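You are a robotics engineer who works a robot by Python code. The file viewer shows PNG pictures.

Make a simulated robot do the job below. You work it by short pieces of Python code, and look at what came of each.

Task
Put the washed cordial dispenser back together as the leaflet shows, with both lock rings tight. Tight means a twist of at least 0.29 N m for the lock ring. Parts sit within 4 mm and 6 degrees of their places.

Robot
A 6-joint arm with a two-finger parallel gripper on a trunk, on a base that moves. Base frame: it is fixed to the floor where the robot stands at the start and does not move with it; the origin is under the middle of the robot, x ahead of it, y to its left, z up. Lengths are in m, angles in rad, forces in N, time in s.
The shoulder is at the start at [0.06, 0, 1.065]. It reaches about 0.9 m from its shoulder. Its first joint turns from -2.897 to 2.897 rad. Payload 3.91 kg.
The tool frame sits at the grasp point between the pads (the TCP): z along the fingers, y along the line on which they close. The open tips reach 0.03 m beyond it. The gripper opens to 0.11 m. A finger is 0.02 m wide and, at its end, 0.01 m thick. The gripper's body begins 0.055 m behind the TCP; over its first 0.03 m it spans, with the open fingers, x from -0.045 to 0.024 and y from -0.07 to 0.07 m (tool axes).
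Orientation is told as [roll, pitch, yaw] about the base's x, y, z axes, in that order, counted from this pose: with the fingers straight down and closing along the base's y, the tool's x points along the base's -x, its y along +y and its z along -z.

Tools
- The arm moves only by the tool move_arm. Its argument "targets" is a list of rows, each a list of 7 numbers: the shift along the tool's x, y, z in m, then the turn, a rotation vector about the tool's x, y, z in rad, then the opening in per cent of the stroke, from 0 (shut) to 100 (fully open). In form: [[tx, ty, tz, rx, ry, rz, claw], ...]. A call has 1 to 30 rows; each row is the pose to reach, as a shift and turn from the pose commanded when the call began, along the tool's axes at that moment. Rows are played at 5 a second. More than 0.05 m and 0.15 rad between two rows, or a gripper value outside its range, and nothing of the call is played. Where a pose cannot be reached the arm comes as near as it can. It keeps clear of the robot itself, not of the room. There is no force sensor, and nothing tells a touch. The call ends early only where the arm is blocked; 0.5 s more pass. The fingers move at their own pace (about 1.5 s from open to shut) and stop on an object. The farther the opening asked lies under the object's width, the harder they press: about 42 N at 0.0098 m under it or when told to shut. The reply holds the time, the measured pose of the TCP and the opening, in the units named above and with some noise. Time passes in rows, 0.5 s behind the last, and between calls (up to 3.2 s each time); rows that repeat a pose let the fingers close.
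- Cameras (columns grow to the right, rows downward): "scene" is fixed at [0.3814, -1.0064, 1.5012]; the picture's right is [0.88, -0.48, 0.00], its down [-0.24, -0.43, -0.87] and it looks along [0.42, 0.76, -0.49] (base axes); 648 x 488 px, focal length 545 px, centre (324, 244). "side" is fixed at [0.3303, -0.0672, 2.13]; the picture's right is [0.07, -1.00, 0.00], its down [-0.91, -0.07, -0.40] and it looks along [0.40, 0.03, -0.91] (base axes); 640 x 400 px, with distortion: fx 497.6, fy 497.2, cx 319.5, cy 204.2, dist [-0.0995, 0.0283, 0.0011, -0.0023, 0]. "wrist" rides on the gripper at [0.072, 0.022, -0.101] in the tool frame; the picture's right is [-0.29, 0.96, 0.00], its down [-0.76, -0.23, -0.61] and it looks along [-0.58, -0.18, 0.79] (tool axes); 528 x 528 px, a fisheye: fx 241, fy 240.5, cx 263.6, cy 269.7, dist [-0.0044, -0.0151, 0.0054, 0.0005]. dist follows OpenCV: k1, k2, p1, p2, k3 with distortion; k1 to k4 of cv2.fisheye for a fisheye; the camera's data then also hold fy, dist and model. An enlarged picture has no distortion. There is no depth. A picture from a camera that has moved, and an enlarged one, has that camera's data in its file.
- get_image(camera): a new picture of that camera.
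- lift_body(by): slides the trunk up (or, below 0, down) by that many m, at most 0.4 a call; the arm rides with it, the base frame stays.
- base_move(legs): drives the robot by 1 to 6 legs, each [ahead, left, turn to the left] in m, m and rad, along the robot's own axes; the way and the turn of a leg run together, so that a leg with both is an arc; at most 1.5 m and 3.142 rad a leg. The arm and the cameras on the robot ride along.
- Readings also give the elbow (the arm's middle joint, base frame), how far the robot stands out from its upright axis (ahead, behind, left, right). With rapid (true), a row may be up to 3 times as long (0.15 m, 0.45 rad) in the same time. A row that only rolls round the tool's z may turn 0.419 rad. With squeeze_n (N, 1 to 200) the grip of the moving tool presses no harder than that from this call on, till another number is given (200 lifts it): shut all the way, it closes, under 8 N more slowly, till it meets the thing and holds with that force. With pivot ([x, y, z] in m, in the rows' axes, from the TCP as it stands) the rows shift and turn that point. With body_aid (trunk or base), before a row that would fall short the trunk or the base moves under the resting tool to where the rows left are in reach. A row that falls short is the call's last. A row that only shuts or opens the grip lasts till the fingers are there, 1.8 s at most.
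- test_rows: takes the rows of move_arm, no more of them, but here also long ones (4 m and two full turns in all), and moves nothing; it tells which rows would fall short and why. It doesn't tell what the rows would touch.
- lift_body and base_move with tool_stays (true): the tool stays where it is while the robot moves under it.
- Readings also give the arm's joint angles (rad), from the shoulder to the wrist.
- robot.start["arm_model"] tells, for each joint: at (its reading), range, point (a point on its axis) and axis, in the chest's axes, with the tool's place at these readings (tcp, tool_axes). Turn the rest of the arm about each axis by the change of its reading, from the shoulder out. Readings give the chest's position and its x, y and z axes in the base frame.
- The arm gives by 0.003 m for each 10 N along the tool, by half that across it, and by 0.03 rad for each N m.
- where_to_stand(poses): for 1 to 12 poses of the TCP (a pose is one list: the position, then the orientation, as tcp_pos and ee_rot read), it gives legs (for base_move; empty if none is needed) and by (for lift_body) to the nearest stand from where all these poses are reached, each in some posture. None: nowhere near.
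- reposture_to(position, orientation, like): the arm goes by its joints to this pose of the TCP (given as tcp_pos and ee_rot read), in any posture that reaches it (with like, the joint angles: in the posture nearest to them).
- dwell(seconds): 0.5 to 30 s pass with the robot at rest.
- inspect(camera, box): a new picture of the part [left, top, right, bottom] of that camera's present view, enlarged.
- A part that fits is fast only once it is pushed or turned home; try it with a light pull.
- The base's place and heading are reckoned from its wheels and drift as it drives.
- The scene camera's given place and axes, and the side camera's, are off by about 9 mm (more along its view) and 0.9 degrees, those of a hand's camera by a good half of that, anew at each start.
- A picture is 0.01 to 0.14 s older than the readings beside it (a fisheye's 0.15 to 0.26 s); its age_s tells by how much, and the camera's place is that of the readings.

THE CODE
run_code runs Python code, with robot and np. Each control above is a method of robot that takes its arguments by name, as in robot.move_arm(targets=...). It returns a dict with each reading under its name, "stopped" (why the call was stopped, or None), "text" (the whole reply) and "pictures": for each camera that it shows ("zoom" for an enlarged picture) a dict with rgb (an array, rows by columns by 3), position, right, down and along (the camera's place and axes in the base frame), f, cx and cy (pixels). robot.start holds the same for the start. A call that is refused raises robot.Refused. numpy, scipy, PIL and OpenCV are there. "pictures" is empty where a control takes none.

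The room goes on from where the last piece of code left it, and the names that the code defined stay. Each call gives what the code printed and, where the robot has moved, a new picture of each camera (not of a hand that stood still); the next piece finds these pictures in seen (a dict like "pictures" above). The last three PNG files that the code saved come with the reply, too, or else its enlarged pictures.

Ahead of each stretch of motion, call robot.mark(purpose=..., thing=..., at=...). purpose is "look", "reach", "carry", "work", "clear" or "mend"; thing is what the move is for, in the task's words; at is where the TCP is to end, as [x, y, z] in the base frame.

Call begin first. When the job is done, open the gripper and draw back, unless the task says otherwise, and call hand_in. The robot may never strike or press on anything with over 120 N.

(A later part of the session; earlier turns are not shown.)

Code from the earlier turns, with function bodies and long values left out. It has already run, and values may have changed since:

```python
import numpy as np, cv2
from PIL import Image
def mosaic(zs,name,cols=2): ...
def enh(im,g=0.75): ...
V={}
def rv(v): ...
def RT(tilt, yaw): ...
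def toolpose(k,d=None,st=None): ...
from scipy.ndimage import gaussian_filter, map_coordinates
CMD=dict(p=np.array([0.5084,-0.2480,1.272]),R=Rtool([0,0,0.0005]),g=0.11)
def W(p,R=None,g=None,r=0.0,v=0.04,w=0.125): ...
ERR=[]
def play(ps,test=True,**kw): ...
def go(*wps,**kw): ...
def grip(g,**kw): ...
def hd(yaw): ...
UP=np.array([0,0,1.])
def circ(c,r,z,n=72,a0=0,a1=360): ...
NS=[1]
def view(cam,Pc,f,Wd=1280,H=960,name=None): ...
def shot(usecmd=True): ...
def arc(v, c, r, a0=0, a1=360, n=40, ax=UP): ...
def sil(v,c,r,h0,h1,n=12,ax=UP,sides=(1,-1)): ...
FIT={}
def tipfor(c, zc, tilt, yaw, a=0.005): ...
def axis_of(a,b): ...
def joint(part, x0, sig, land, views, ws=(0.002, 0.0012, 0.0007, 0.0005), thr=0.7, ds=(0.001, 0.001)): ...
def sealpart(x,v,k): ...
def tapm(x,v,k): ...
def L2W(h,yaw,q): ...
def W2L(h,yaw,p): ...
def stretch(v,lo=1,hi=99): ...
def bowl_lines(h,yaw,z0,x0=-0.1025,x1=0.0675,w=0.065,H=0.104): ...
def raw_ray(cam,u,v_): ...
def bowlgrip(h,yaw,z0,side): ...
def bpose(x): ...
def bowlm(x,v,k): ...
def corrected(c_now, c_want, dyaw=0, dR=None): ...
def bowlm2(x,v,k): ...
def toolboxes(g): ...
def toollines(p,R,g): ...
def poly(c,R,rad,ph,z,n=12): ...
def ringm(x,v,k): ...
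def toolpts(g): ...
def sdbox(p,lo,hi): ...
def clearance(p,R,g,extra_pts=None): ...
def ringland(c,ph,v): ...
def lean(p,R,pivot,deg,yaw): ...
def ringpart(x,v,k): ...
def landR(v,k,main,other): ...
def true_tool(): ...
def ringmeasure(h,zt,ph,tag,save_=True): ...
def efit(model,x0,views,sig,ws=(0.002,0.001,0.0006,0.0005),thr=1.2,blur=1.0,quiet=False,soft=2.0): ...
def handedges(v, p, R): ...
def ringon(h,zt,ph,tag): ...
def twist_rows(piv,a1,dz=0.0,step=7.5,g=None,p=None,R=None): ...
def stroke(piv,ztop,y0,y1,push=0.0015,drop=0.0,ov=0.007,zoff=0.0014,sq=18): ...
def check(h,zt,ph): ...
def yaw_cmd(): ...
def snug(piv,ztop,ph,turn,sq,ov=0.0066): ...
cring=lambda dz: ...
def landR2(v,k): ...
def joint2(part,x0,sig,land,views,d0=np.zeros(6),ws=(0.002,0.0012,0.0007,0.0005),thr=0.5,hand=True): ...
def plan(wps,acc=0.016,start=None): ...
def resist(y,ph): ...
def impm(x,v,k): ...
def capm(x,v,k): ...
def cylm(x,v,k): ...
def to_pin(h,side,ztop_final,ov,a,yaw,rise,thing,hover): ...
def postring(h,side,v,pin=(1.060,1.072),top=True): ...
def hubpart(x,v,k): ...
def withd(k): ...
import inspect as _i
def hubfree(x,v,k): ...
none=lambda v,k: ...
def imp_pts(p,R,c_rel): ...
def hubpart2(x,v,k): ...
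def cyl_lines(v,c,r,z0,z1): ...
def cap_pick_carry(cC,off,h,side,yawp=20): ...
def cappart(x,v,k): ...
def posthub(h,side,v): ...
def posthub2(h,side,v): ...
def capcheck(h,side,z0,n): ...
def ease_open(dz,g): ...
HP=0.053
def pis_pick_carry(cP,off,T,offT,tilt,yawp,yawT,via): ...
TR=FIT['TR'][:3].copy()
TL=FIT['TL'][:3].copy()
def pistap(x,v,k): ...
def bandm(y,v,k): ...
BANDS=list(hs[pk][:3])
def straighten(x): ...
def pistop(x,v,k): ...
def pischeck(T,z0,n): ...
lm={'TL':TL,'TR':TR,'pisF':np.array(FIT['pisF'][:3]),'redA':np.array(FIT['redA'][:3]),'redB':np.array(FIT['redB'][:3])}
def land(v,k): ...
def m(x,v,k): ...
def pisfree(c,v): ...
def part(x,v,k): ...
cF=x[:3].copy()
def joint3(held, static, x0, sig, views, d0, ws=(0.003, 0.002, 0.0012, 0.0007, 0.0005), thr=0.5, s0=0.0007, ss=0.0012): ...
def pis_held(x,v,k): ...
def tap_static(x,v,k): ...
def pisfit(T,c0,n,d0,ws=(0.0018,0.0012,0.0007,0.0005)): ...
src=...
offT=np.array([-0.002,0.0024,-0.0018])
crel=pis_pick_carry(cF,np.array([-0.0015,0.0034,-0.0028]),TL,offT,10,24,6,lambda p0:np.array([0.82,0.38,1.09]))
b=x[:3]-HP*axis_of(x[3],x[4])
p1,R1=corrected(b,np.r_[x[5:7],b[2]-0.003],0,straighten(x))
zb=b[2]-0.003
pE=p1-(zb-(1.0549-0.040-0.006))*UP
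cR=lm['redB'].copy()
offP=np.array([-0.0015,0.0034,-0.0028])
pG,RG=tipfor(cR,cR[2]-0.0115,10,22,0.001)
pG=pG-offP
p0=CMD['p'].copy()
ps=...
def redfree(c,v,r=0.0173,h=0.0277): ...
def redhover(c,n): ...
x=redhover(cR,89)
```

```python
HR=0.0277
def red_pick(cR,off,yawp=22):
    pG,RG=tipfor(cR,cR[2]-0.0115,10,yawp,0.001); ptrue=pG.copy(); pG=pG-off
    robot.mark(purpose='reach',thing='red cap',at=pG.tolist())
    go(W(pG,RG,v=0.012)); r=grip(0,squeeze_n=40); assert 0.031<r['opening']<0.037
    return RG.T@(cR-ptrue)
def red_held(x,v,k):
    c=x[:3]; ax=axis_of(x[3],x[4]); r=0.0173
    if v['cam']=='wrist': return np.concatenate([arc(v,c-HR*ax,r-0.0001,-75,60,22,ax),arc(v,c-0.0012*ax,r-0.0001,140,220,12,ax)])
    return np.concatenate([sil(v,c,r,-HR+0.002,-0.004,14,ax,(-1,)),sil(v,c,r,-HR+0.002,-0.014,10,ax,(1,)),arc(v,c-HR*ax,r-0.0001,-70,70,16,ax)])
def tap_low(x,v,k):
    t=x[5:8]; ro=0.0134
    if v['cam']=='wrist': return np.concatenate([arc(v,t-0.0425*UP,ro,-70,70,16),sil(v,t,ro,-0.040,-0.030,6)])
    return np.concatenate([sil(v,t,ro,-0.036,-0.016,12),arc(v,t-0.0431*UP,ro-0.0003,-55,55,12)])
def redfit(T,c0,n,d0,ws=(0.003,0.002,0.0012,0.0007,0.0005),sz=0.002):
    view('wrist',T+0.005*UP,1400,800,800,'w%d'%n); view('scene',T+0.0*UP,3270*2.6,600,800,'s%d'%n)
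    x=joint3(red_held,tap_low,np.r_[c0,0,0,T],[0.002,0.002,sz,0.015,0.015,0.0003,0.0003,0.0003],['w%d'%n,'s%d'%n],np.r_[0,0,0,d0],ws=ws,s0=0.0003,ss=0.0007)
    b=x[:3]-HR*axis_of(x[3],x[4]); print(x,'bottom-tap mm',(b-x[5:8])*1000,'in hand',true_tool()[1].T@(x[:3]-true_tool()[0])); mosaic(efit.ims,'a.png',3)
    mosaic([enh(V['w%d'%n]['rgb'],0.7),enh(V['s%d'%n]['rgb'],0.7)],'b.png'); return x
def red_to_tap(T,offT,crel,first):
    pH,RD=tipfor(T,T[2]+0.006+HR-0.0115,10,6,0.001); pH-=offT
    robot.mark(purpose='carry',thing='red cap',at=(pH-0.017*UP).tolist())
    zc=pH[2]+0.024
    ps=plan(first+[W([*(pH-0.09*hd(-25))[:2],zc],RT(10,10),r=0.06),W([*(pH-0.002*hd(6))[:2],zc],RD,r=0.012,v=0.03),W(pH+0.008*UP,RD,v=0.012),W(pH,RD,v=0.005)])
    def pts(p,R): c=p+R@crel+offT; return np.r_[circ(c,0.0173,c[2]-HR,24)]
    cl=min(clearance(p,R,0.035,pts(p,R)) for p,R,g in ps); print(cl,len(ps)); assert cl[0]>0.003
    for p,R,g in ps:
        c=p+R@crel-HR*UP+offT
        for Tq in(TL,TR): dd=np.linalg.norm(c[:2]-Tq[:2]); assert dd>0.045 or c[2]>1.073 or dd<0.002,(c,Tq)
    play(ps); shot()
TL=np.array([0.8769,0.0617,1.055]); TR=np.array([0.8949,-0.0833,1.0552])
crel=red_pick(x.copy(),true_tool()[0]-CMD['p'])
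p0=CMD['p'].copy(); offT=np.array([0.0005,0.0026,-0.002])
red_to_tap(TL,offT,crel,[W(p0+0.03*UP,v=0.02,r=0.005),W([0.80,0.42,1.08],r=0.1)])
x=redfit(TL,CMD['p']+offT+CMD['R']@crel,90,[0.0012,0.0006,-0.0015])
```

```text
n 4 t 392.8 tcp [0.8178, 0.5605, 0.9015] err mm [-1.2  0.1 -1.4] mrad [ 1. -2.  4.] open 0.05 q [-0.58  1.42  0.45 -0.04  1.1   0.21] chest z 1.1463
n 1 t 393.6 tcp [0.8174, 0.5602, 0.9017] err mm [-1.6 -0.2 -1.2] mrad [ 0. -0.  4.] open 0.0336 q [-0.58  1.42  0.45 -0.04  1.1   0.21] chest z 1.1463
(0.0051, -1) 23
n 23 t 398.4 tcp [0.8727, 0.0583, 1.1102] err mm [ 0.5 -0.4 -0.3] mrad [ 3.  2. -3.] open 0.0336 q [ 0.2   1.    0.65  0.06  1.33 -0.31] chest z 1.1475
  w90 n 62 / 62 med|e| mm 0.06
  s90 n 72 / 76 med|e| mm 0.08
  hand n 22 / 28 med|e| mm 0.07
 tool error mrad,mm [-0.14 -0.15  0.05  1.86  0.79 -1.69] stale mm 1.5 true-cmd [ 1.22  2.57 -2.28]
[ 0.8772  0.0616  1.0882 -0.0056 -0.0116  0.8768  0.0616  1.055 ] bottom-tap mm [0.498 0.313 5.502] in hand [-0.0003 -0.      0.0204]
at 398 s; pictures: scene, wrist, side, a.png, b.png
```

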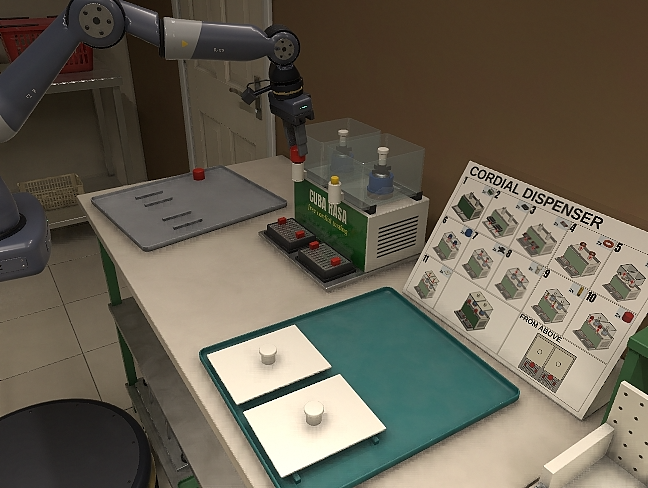

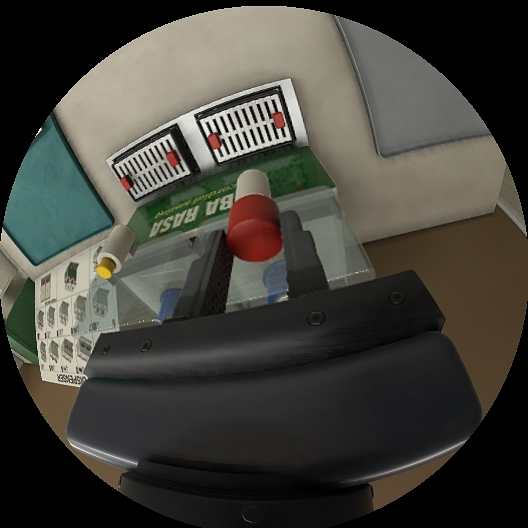

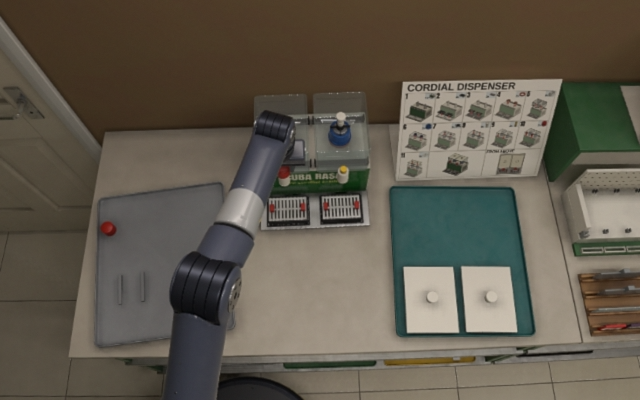

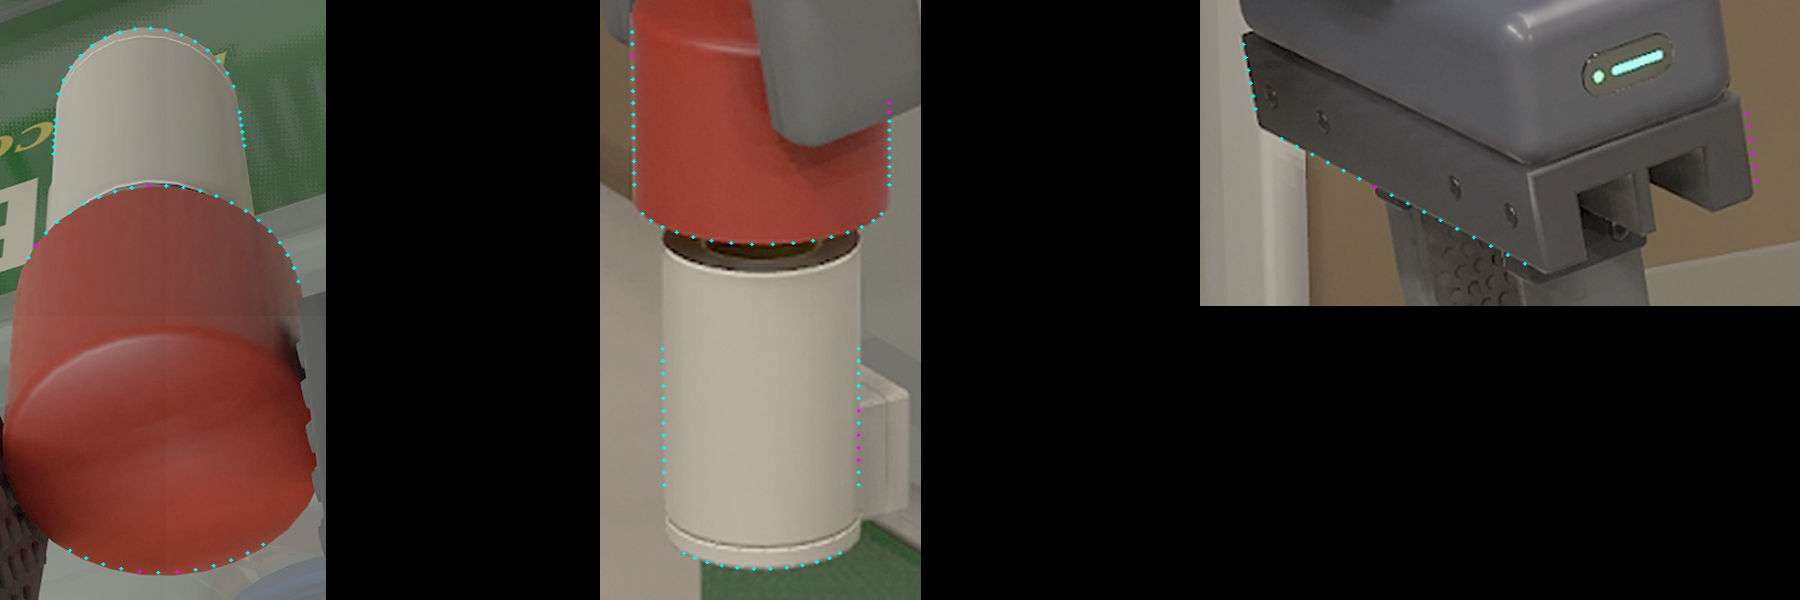

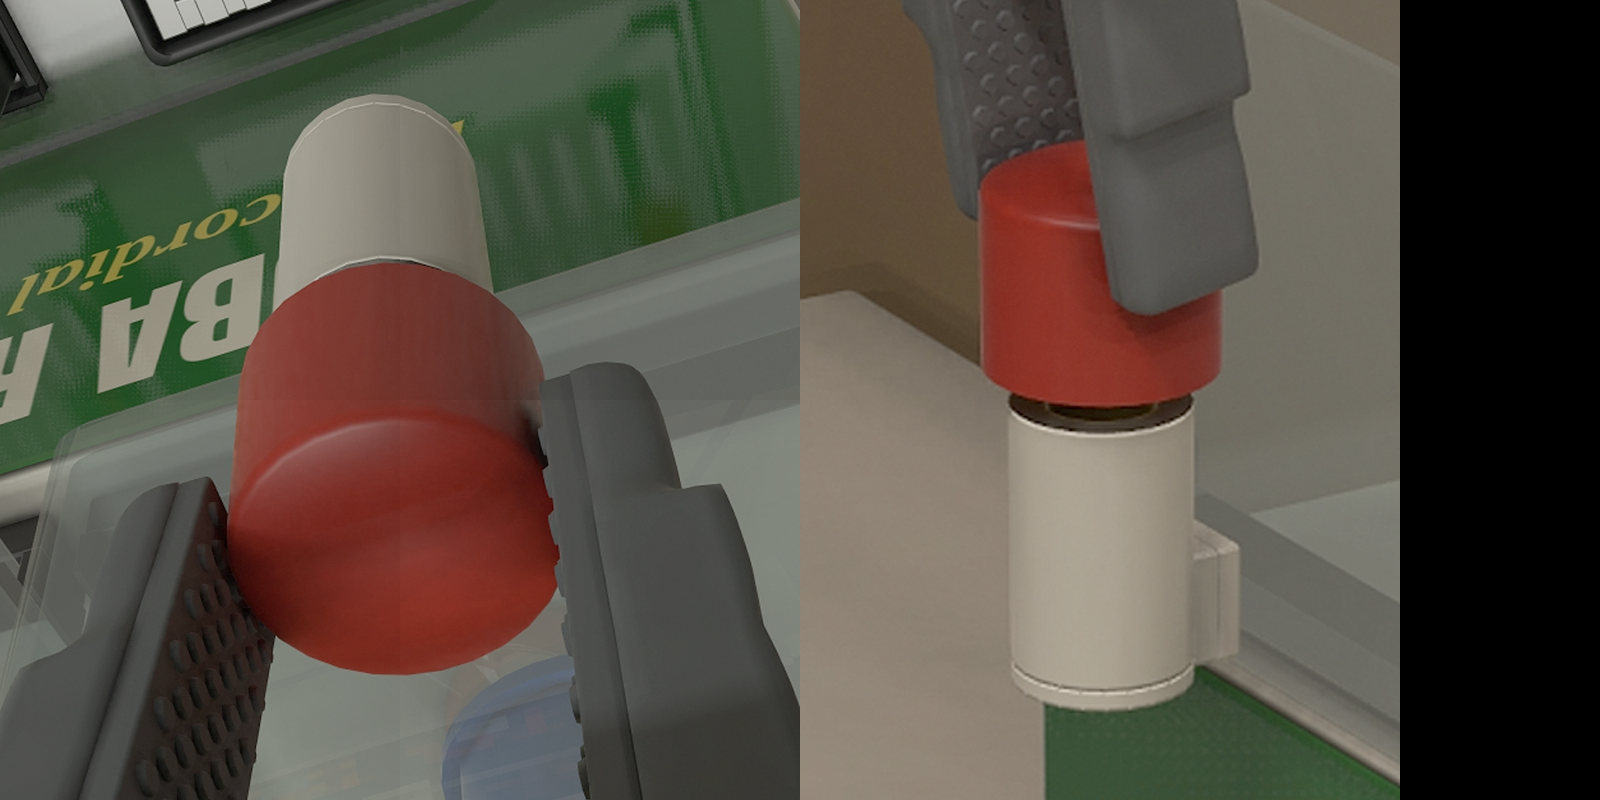

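```python
b=x[:3]-HR*axis_of(x[3],x[4]); b[0]-=0.00025
p1,R1=corrected(b,np.r_[x[5:7],b[2]-0.002],0,straighten(x)); zb=b[2]-0.002
pAt=lambda ov: p1-(zb-(TL[2]-ov))*UP
robot.mark(purpose='work',thing='red cap',at=pAt(0.011).tolist())
go(W(p1,R1,v=0.002),W(pAt(0.007),v=0.003)); shot()
x2=redfit(TL,np.r_[TL[:2],TL[2]-0.007+HR+max(0,ERR[-1][2]/1000+0.0013)],91,[0.001,0.0006,-0.001])
```

```text
n 6 t 399.9 tcp [0.872, 0.0575, 1.0965] err mm [-0.2 -1.4 -1.6] mrad [6. 2. 1.] open 0.0336 q [ 0.2   1.01  0.66  0.05  1.31 -0.31] chest z 1.1475
  w91 n 62 / 62 med|e| mm 0.03
  s91 n 73 / 76 med|e| mm 0.09
  hand n 21 / 28 med|e| mm 0.08
 tool error mrad,mm [ 0.05  0.67 -0.1   1.81  0.81 -1.25] stale mm 0.9 true-cmd [ 0.96  2.27 -1.81]
[ 0.8766  0.0613  1.0766 -0.0055 -0.0102  0.8769  0.0616  1.055 ] bottom-tap mm [-0.1066 -0.0392 -6.0753] in hand [-0.0001 -0.0001  0.02  ]
at 400 s; pictures: scene, wrist, side, a.png, b.png
```

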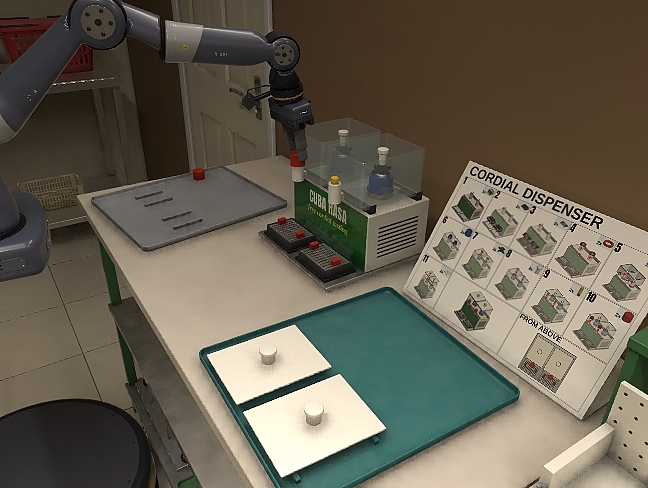

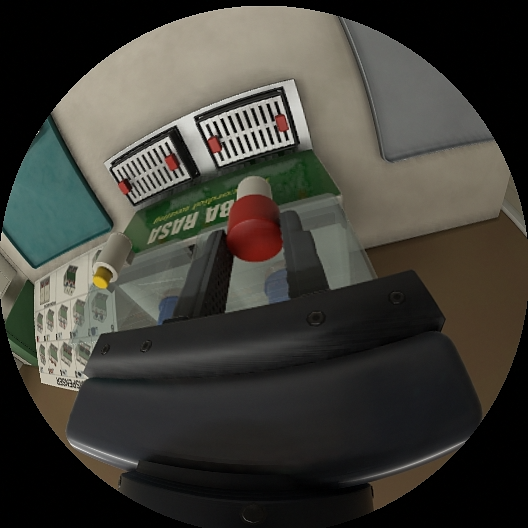

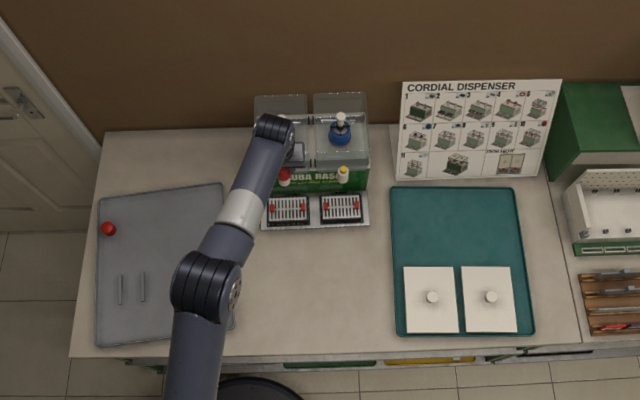

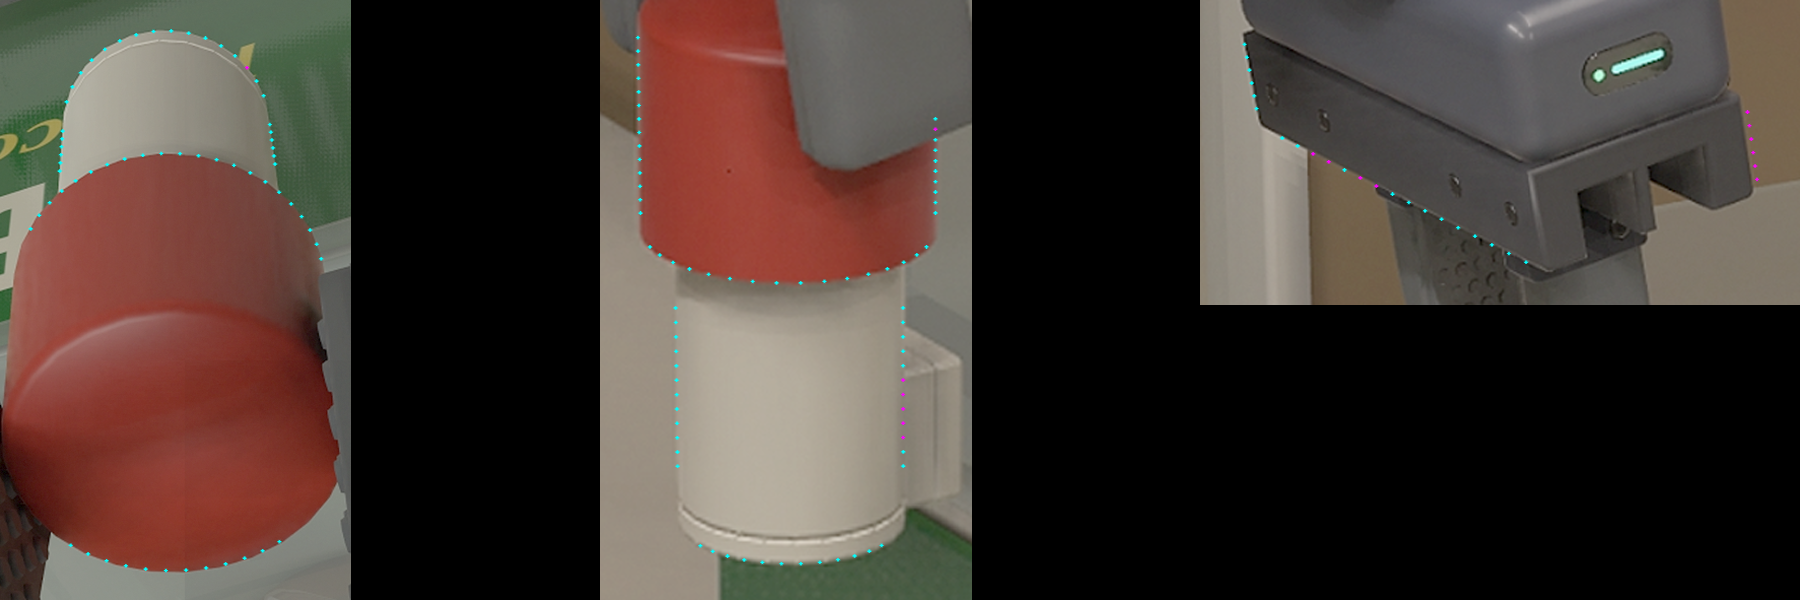

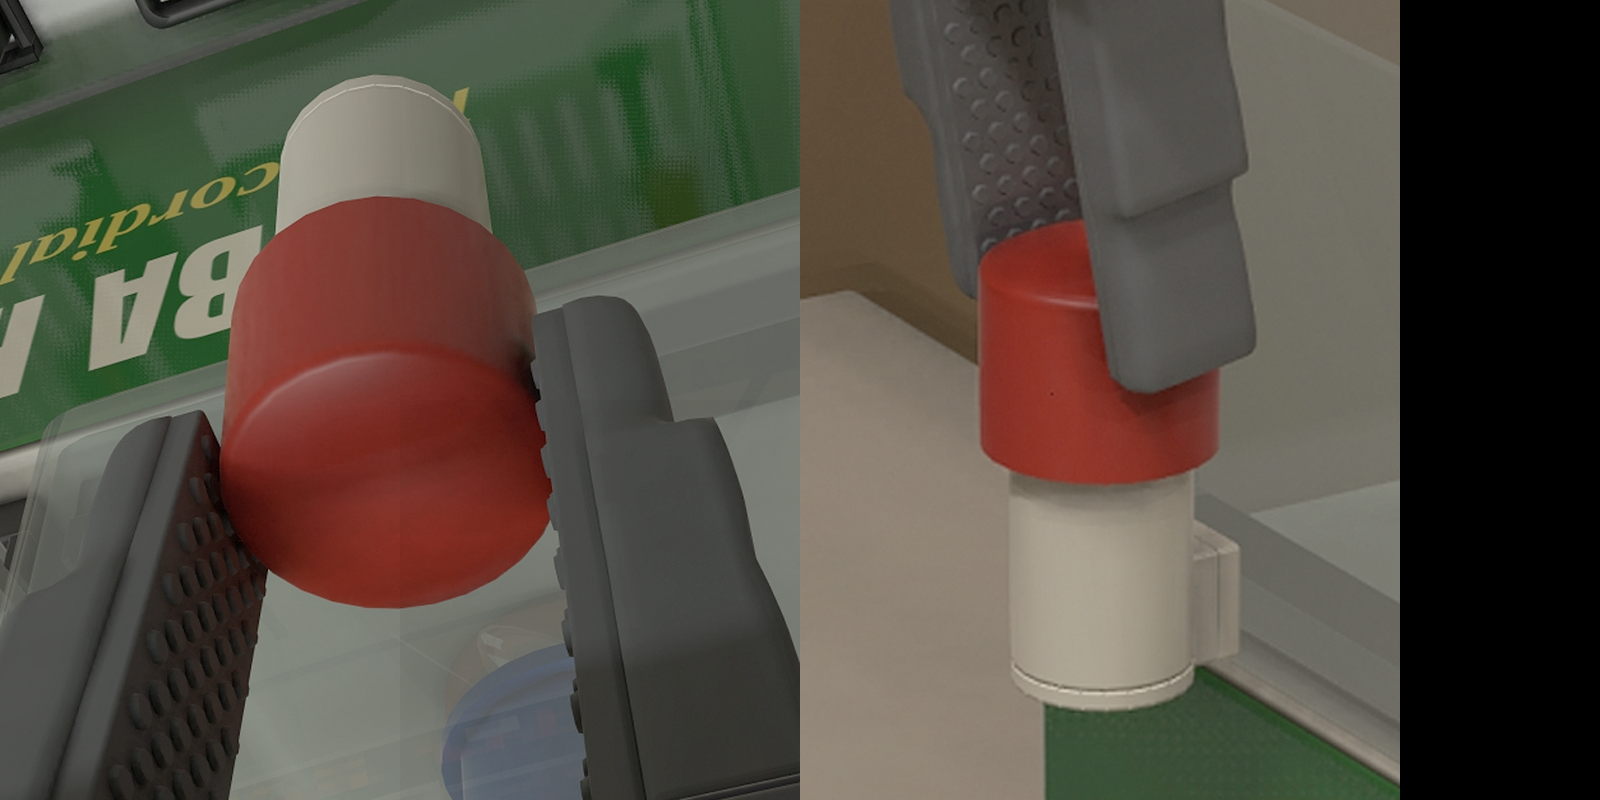

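```python
go(W(pAt(0.013),v=0.0025)); shot()
x2=redfit(TL,np.r_[TL[:2],TL[2]-0.013+HR+max(0,ERR[-1][2]/1000+0.0018)],92,[0.001,0.0006,0.0])
```

```text
n 3 t 400.7 tcp [0.873, 0.0583, 1.0954] err mm [ 0.8 -0.6  3.3] mrad [ 6. -3. -3.] open 0.0336 q [ 0.2   1.01  0.67  0.05  1.3  -0.31] chest z 1.1476
  w92 n 62 / 62 med|e| mm 0.04
  s92 n 74 / 76 med|e| mm 0.06
  hand n 22 / 28 med|e| mm 0.12
 tool error mrad,mm [ 0.1   1.03 -0.11  1.53  0.83  0.86] stale mm -0.4 true-cmd [0.8  2.32 2.33]
[ 0.8768  0.0615  1.0745 -0.0041 -0.0073  0.8769  0.0616  1.055 ] bottom-tap mm [ 0.0221  0.0792 -8.1727] in hand [-0.0004 -0.0001  0.0203]
at 401 s; pictures: scene, wrist, side, a.png, b.png
```

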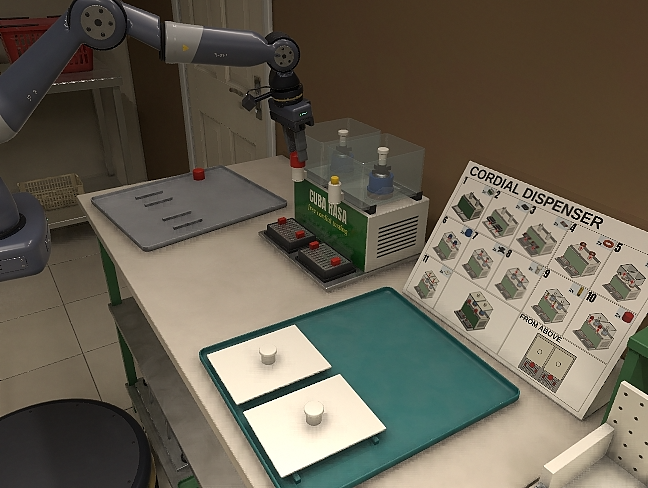

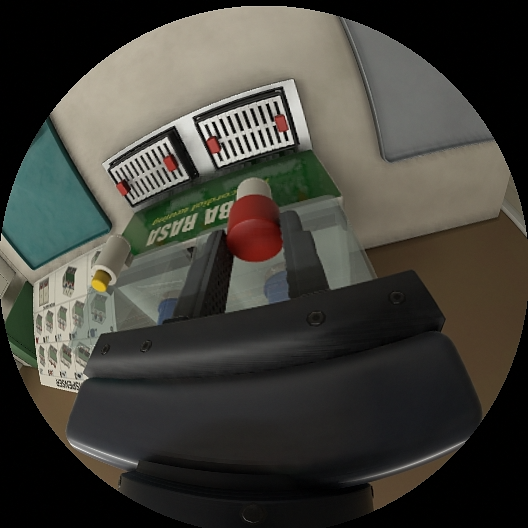

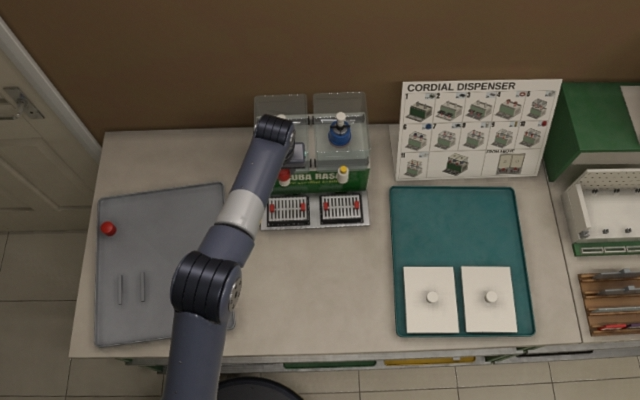

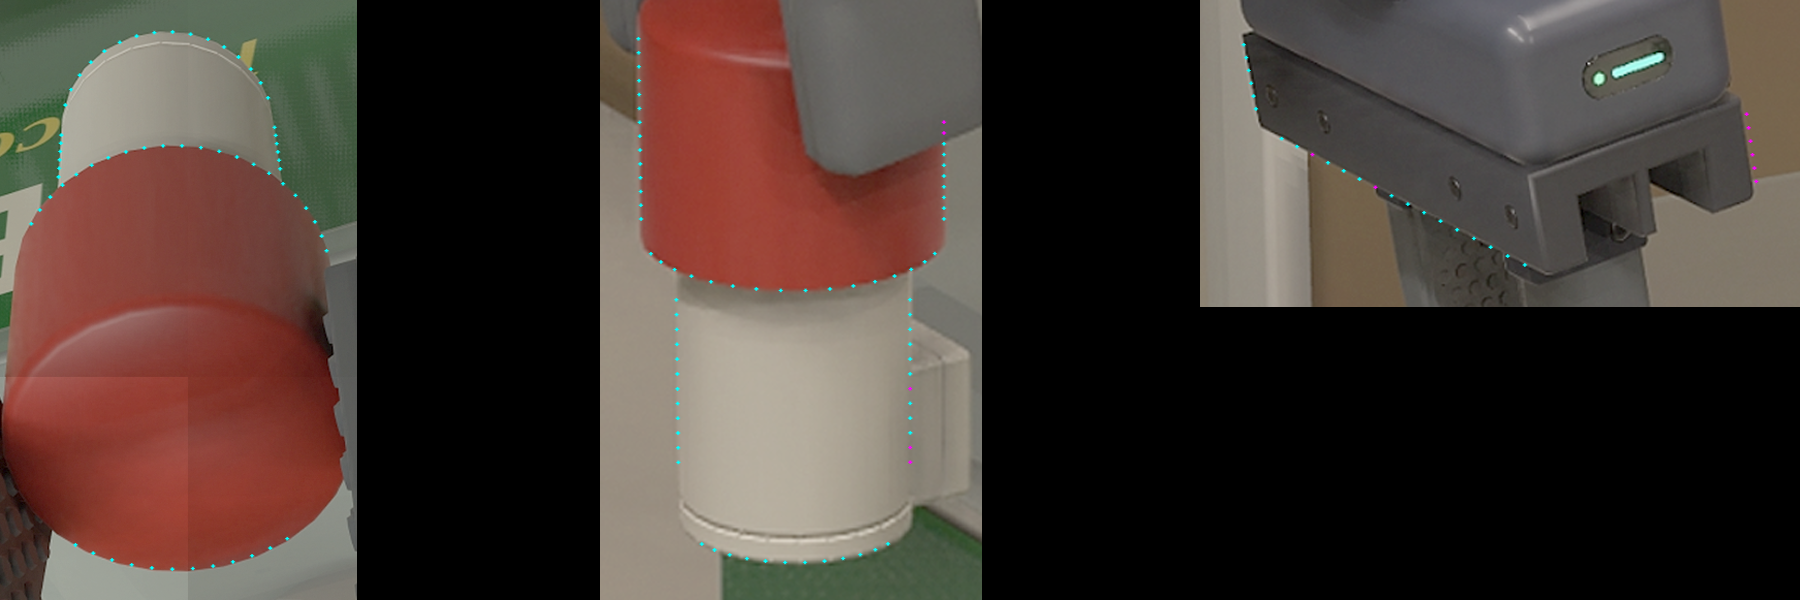

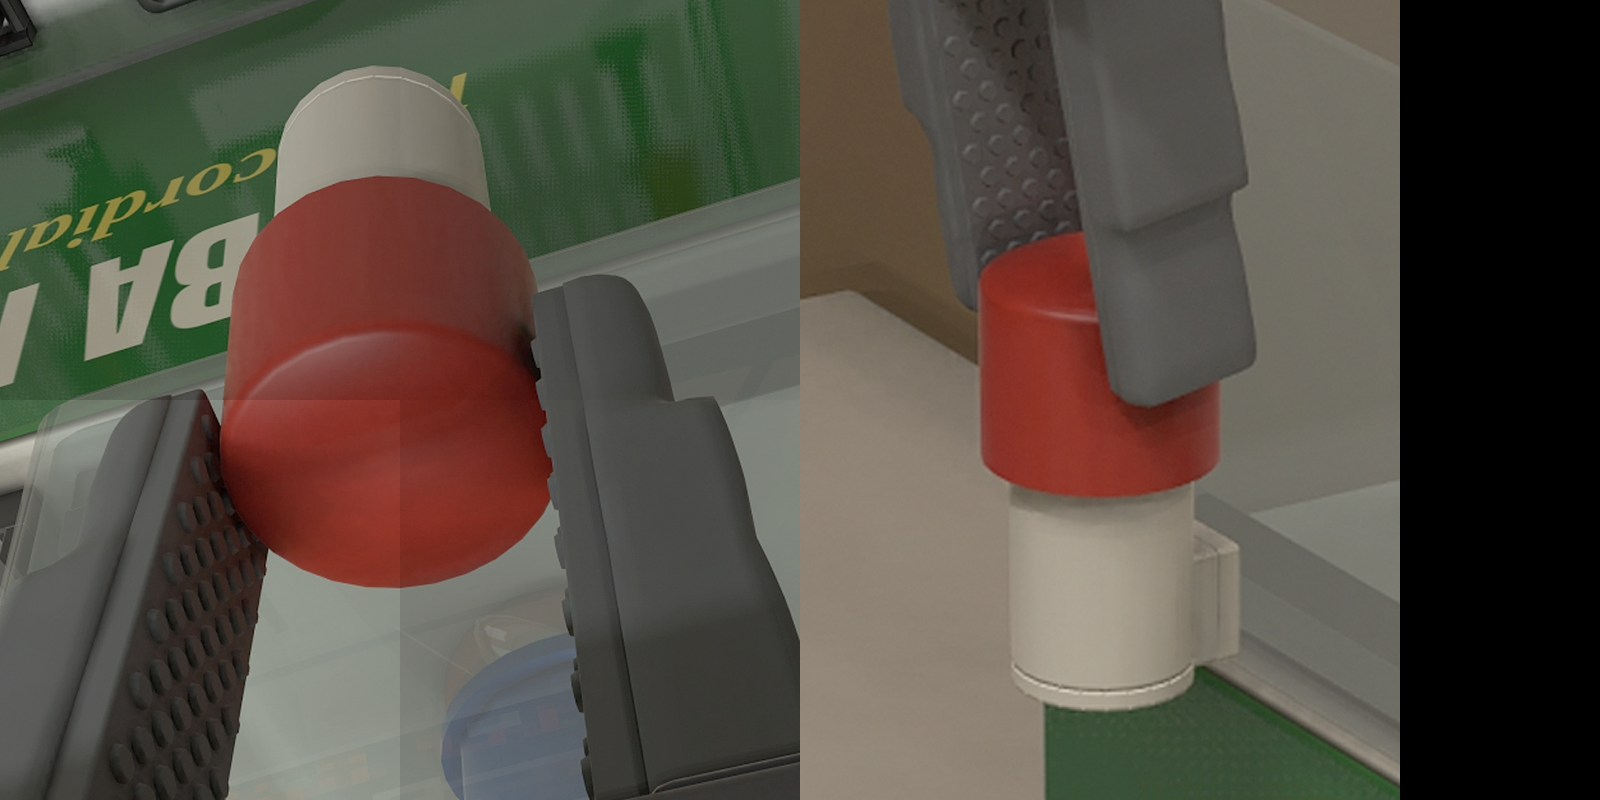

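```python
go(W(pAt(0.019)+0.0003*hd(6),v=0.0025)); shot()
x2=redfit(TL,np.r_[TL[:2],TL[2]-0.019+HR+max(0,ERR[-1][2]/1000+0.0018)],93,[0.001,0.0006,0.002])
```

```text
n 3 t 401.5 tcp [0.8729, 0.0584, 1.0953] err mm [ 0.4 -0.6  9.2] mrad [ 6. -6. -1.] open 0.0336 q [ 0.2   1.01  0.67  0.04  1.29 -0.31] chest z 1.146
  w93 n 62 / 62 med|e| mm 0.05
  s93 n 75 / 76 med|e| mm 0.05
  hand n 28 / 28 med|e| mm 0.21
 tool error mrad,mm [ 0.03  0.62 -0.24  1.06  0.79  4.83] stale mm -0.2 true-cmd [0.05 2.49 8.64]
[ 0.8769  0.0617  1.0744 -0.0014 -0.0044  0.8769  0.0617  1.055 ] bottom-tap mm [ 0.0458  0.1151 -8.2636] in hand [-0.0007 -0.0001  0.0208]
at 402 s; pictures: scene, wrist, side, a.png, b.png
```

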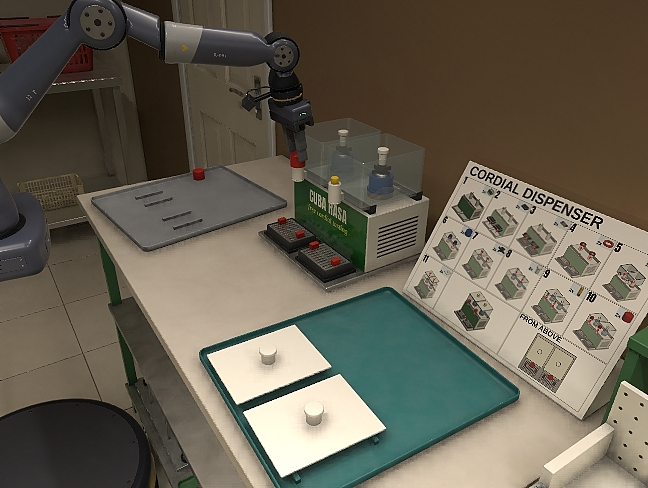

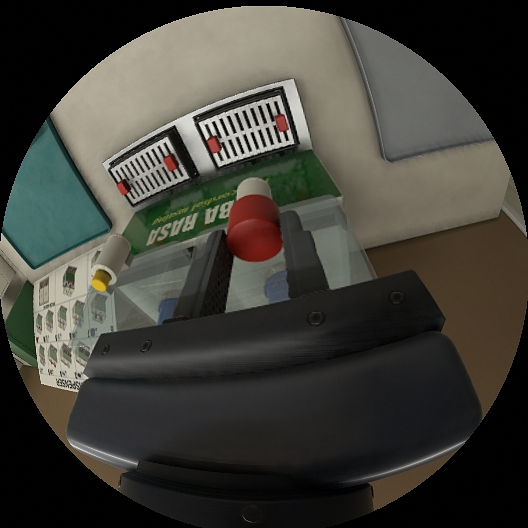

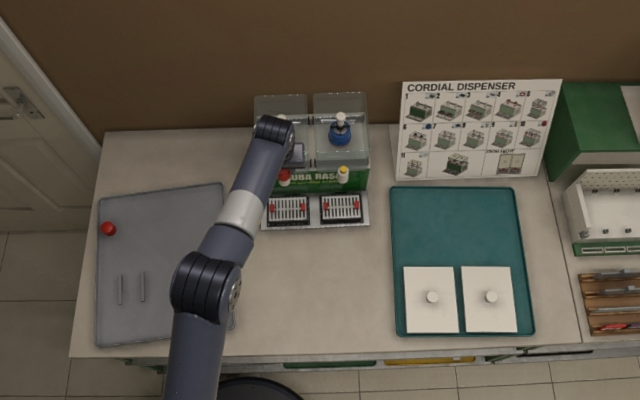

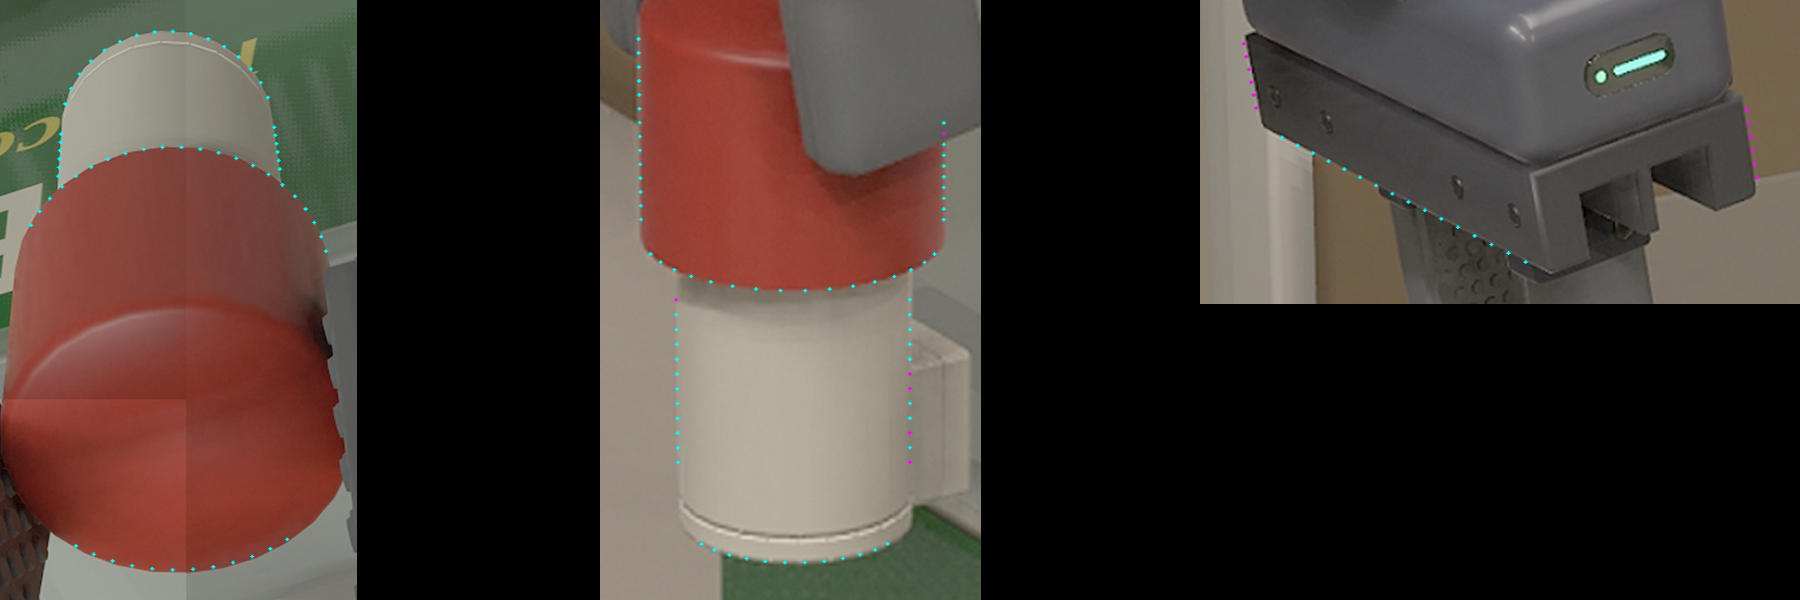

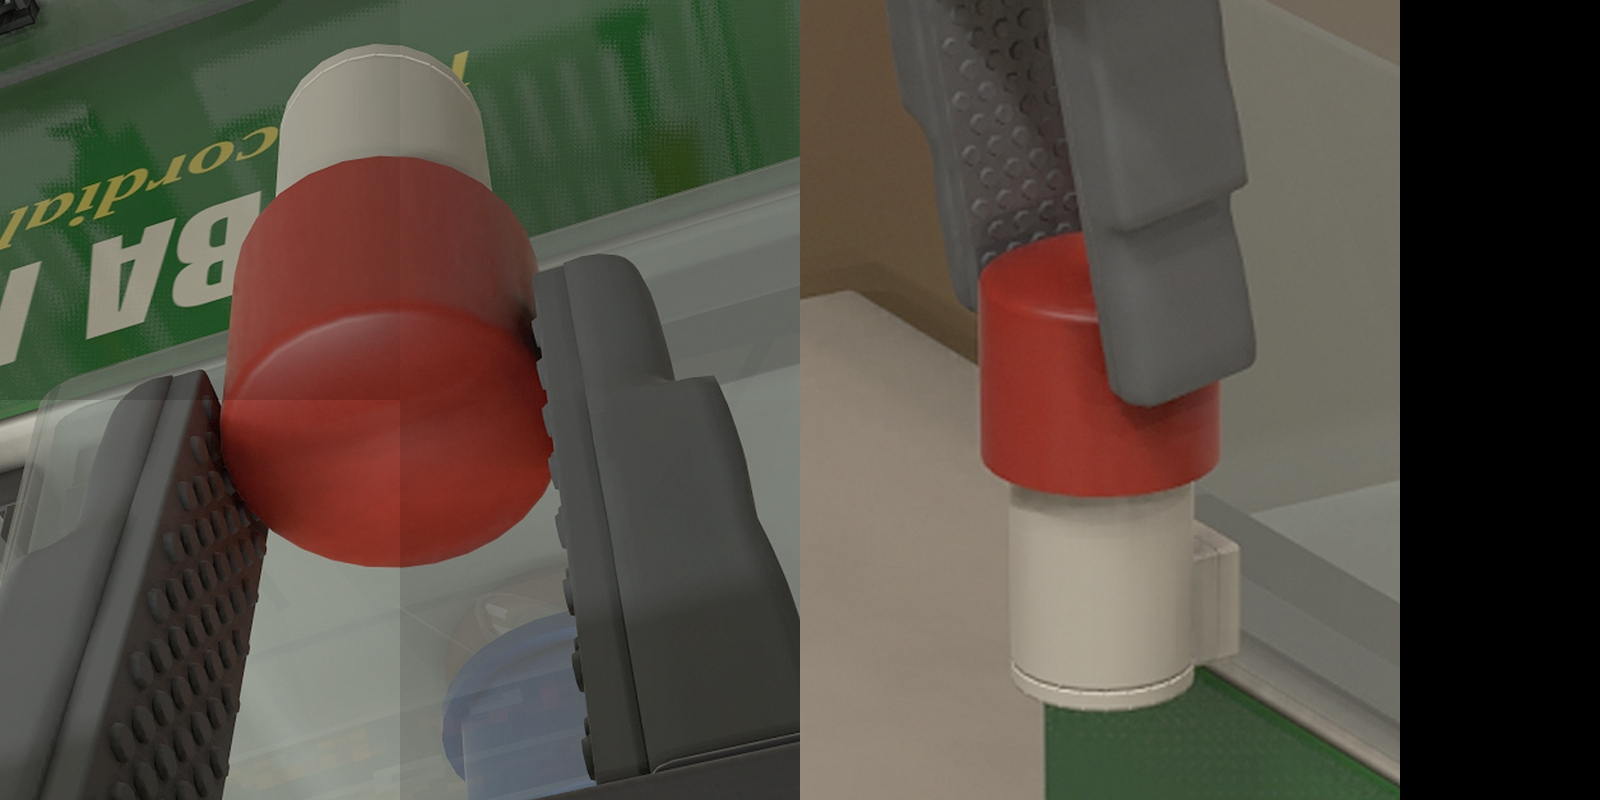

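```python
ims=[robot.inspect(camera='scene',box=[452,296,488,323])['pictures']['zoom'] for _ in range(8)]
A=np.mean([z['rgb'].astype(float) for z in ims],0); zf=dict(ims[0]); zf['rgb']=A.astype(np.uint8)
print({k:v for k,v in zf.items() if k!='rgb'})
im=cv2.resize(enh(zf['rgb'],0.7),None,fx=2,fy=2,interpolation=cv2.INTER_CUBIC); Image.fromarray(im).save('a.png')
ims=[robot.inspect(camera='side',box=[443,152,467,176])['pictures']['zoom'] for _ in range(8)]
A2=np.mean([z['rgb'].astype(float) for z in ims],0).astype(np.uint8); Image.fromarray(cv2.resize(enh(A2,0.8),None,fx=2,fy=2,interpolation=cv2.INTER_CUBIC)).save('b.png')
```

```text
{'position': array([ 0.3814, -1.0064,  1.5012]), 'right': array([ 0.8776, -0.4794,  0.    ]), 'down': array([-0.2356, -0.4314, -0.8708]), 'along': array([ 0.4174,  0.7643, -0.4916]), 'f': 8718.2, 'cx': -2012.0, 'cy': -804.0, 'age_s': 0.051}
at 402 s; pictures: a.png, b.png
```

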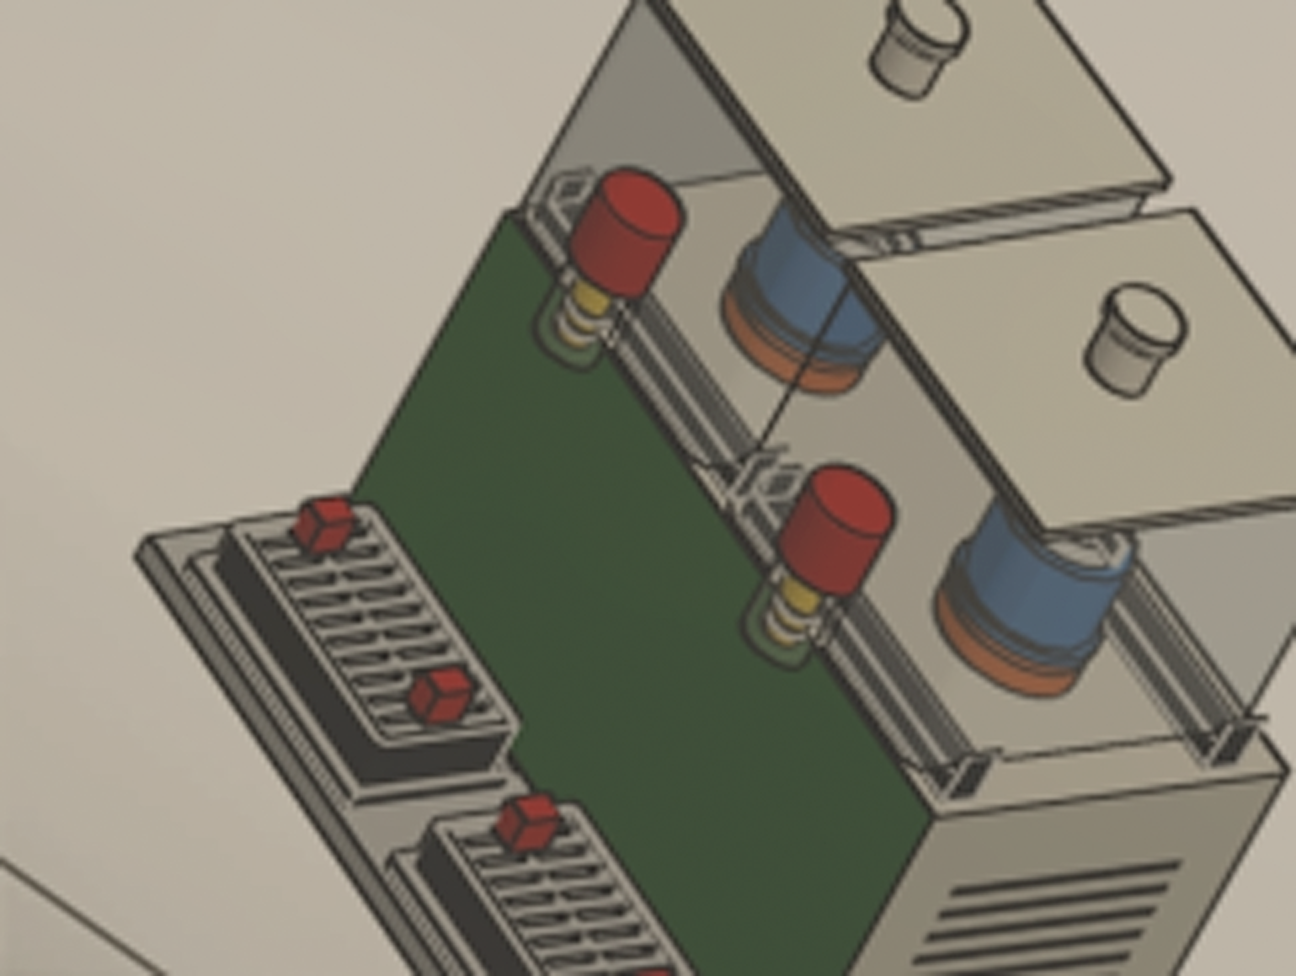

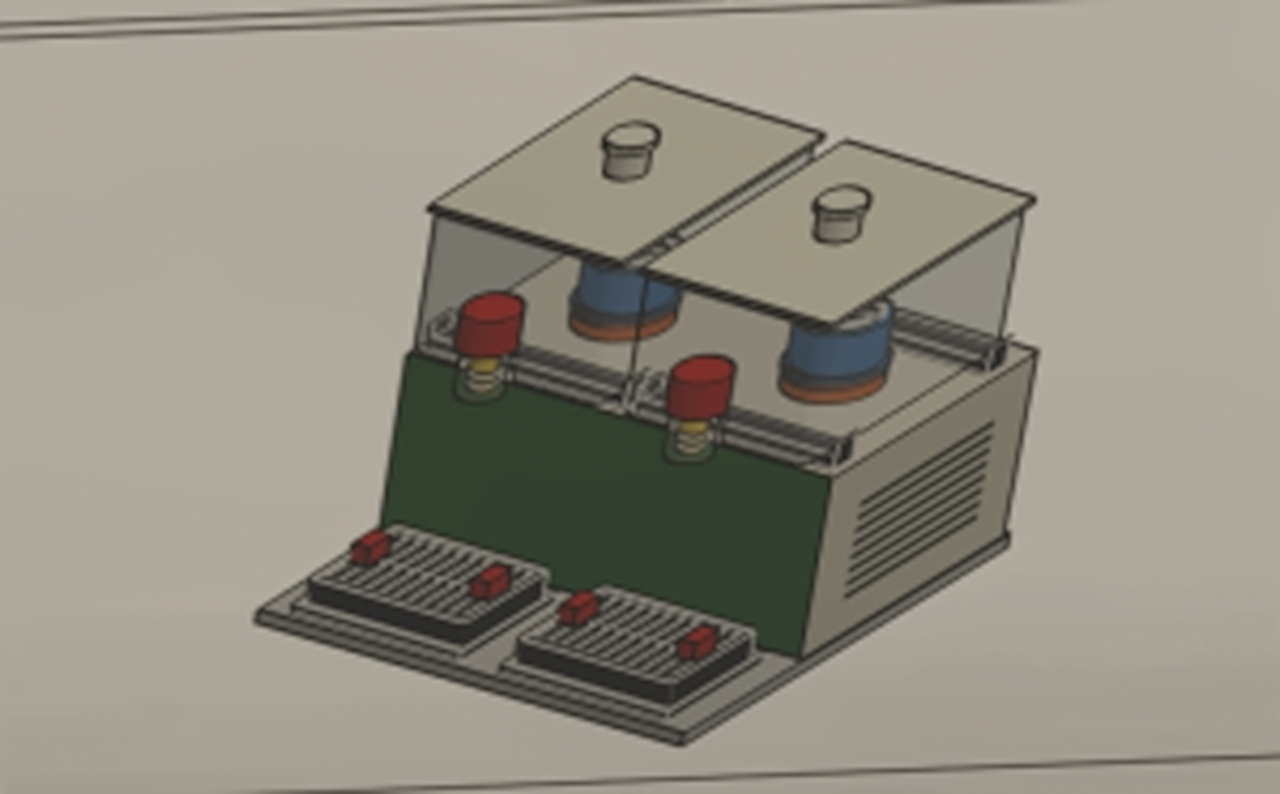

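```python
im=cv2.resize(zf['rgb'],None,fx=2,fy=2,interpolation=cv2.INTER_CUBIC).astype(float); gray=gaussian_filter(im.max(2),1.5)
# affine picture of a tap: centre u0 at the tap's top, vertical vector vz (px/m), ellipse matrix E (px/m)
def fitdraw(u0,fixscale=None):
    def pts(x):
        u=x[:2]; vz=x[2]*np.array([np.sin(x[3]),-np.cos(x[3])])*1000; n=np.array([np.cos(x[3]),np.sin(x[3])]); d=-vz/np.linalg.norm(vz)
        def ell(z,r,a0,a1,k):
            t=np.radians(np.linspace(a0,a1,k))[:,None]; return u+vz*z+1000*r*(np.sin(t)*x[4]*n+np.cos(t)*(x[5]*d+x[6]*n))
        return [ell(x[7],0.0173,0,360,40),ell(x[8],0.0173,-75,75,24),ell(-0.0431,0.0135,-75,60,24)]+[ell(0.0131-h,0.0079,-50,50,6) for h in(0.0384,0.0414,0.0454,0.0484)][:0]
    def cost(x):
        x=np.r_[x[:2],fixscale,x[3:]]; P=np.concatenate(pts(x)); return map_coordinates(gray,[P[:,1],P[:,0]],order=1).mean()
    from scipy.optimize import minimize
    x0=np.r_[u0,fixscale,0.5,2.55,1.9,0,0.02,-0.007]; sc=np.array([2,2,0.1,0.02,0.08,0.08,0.08,0.001,0.001]); best=None
    for s in range(12):
        rr=minimize(lambda y:cost(x0+y*sc),np.random.RandomState(s).randn(9)*0.8,method='Powell')
        if best is None or rr.fun<best.fun: best=rr
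    x=x0+best.x*sc; x[2]=fixscale; return x,pts(x),best.fun
out=enh(im.astype(np.uint8),0.7).copy()
for u0 in([830,542],[620,245]):
    x_,P_,c_=fitdraw(u0,2.3); print(x_,c_,'cap h px',(x_[7]-x_[8])*2300,'cap bottom to tap bottom px',(x_[8]+0.0431)*2300)
    for L in P_:
        for p_ in L: cv2.circle(out,tuple(np.round(p_*16).astype(int).tolist()),14,(0,255,255),-1,cv2.LINE_AA,4)
Image.fromarray(cv2.resize(out[130:720,480:1000],None,fx=1.6,fy=1.6)).save('a.png')
# vertical scale: lid's front corner down to the body's top corner
print(FIT.keys())
```

```text
[823.7822 553.1087   2.3      0.496    2.7405   1.5929   0.3926   0.0261  -0.0039] 43.16862929332974 cap h px 68.96510208518697 cap bottom to tap bottom px 90.23744940680724
[614.2196 254.377    2.3      0.4927   2.6805   1.5918   0.365    0.0254  -0.0043] 43.44316327663939 cap h px 68.21518913383544 cap bottom to tap bottom px 89.29509820369603
dict_keys(['sealA', 'sealB', 'postL', 'postR', 'tapL', 'holeL', 'tapR', 'holeR', 'ringA', 'ringB', 'impA', 'impB', 'capA', 'capB', 'pisN', 'pisF', 'redA', 'redB', 'impBph', 'impAph', 'TL', 'TR'])
at 402 s; pictures: a.png
```

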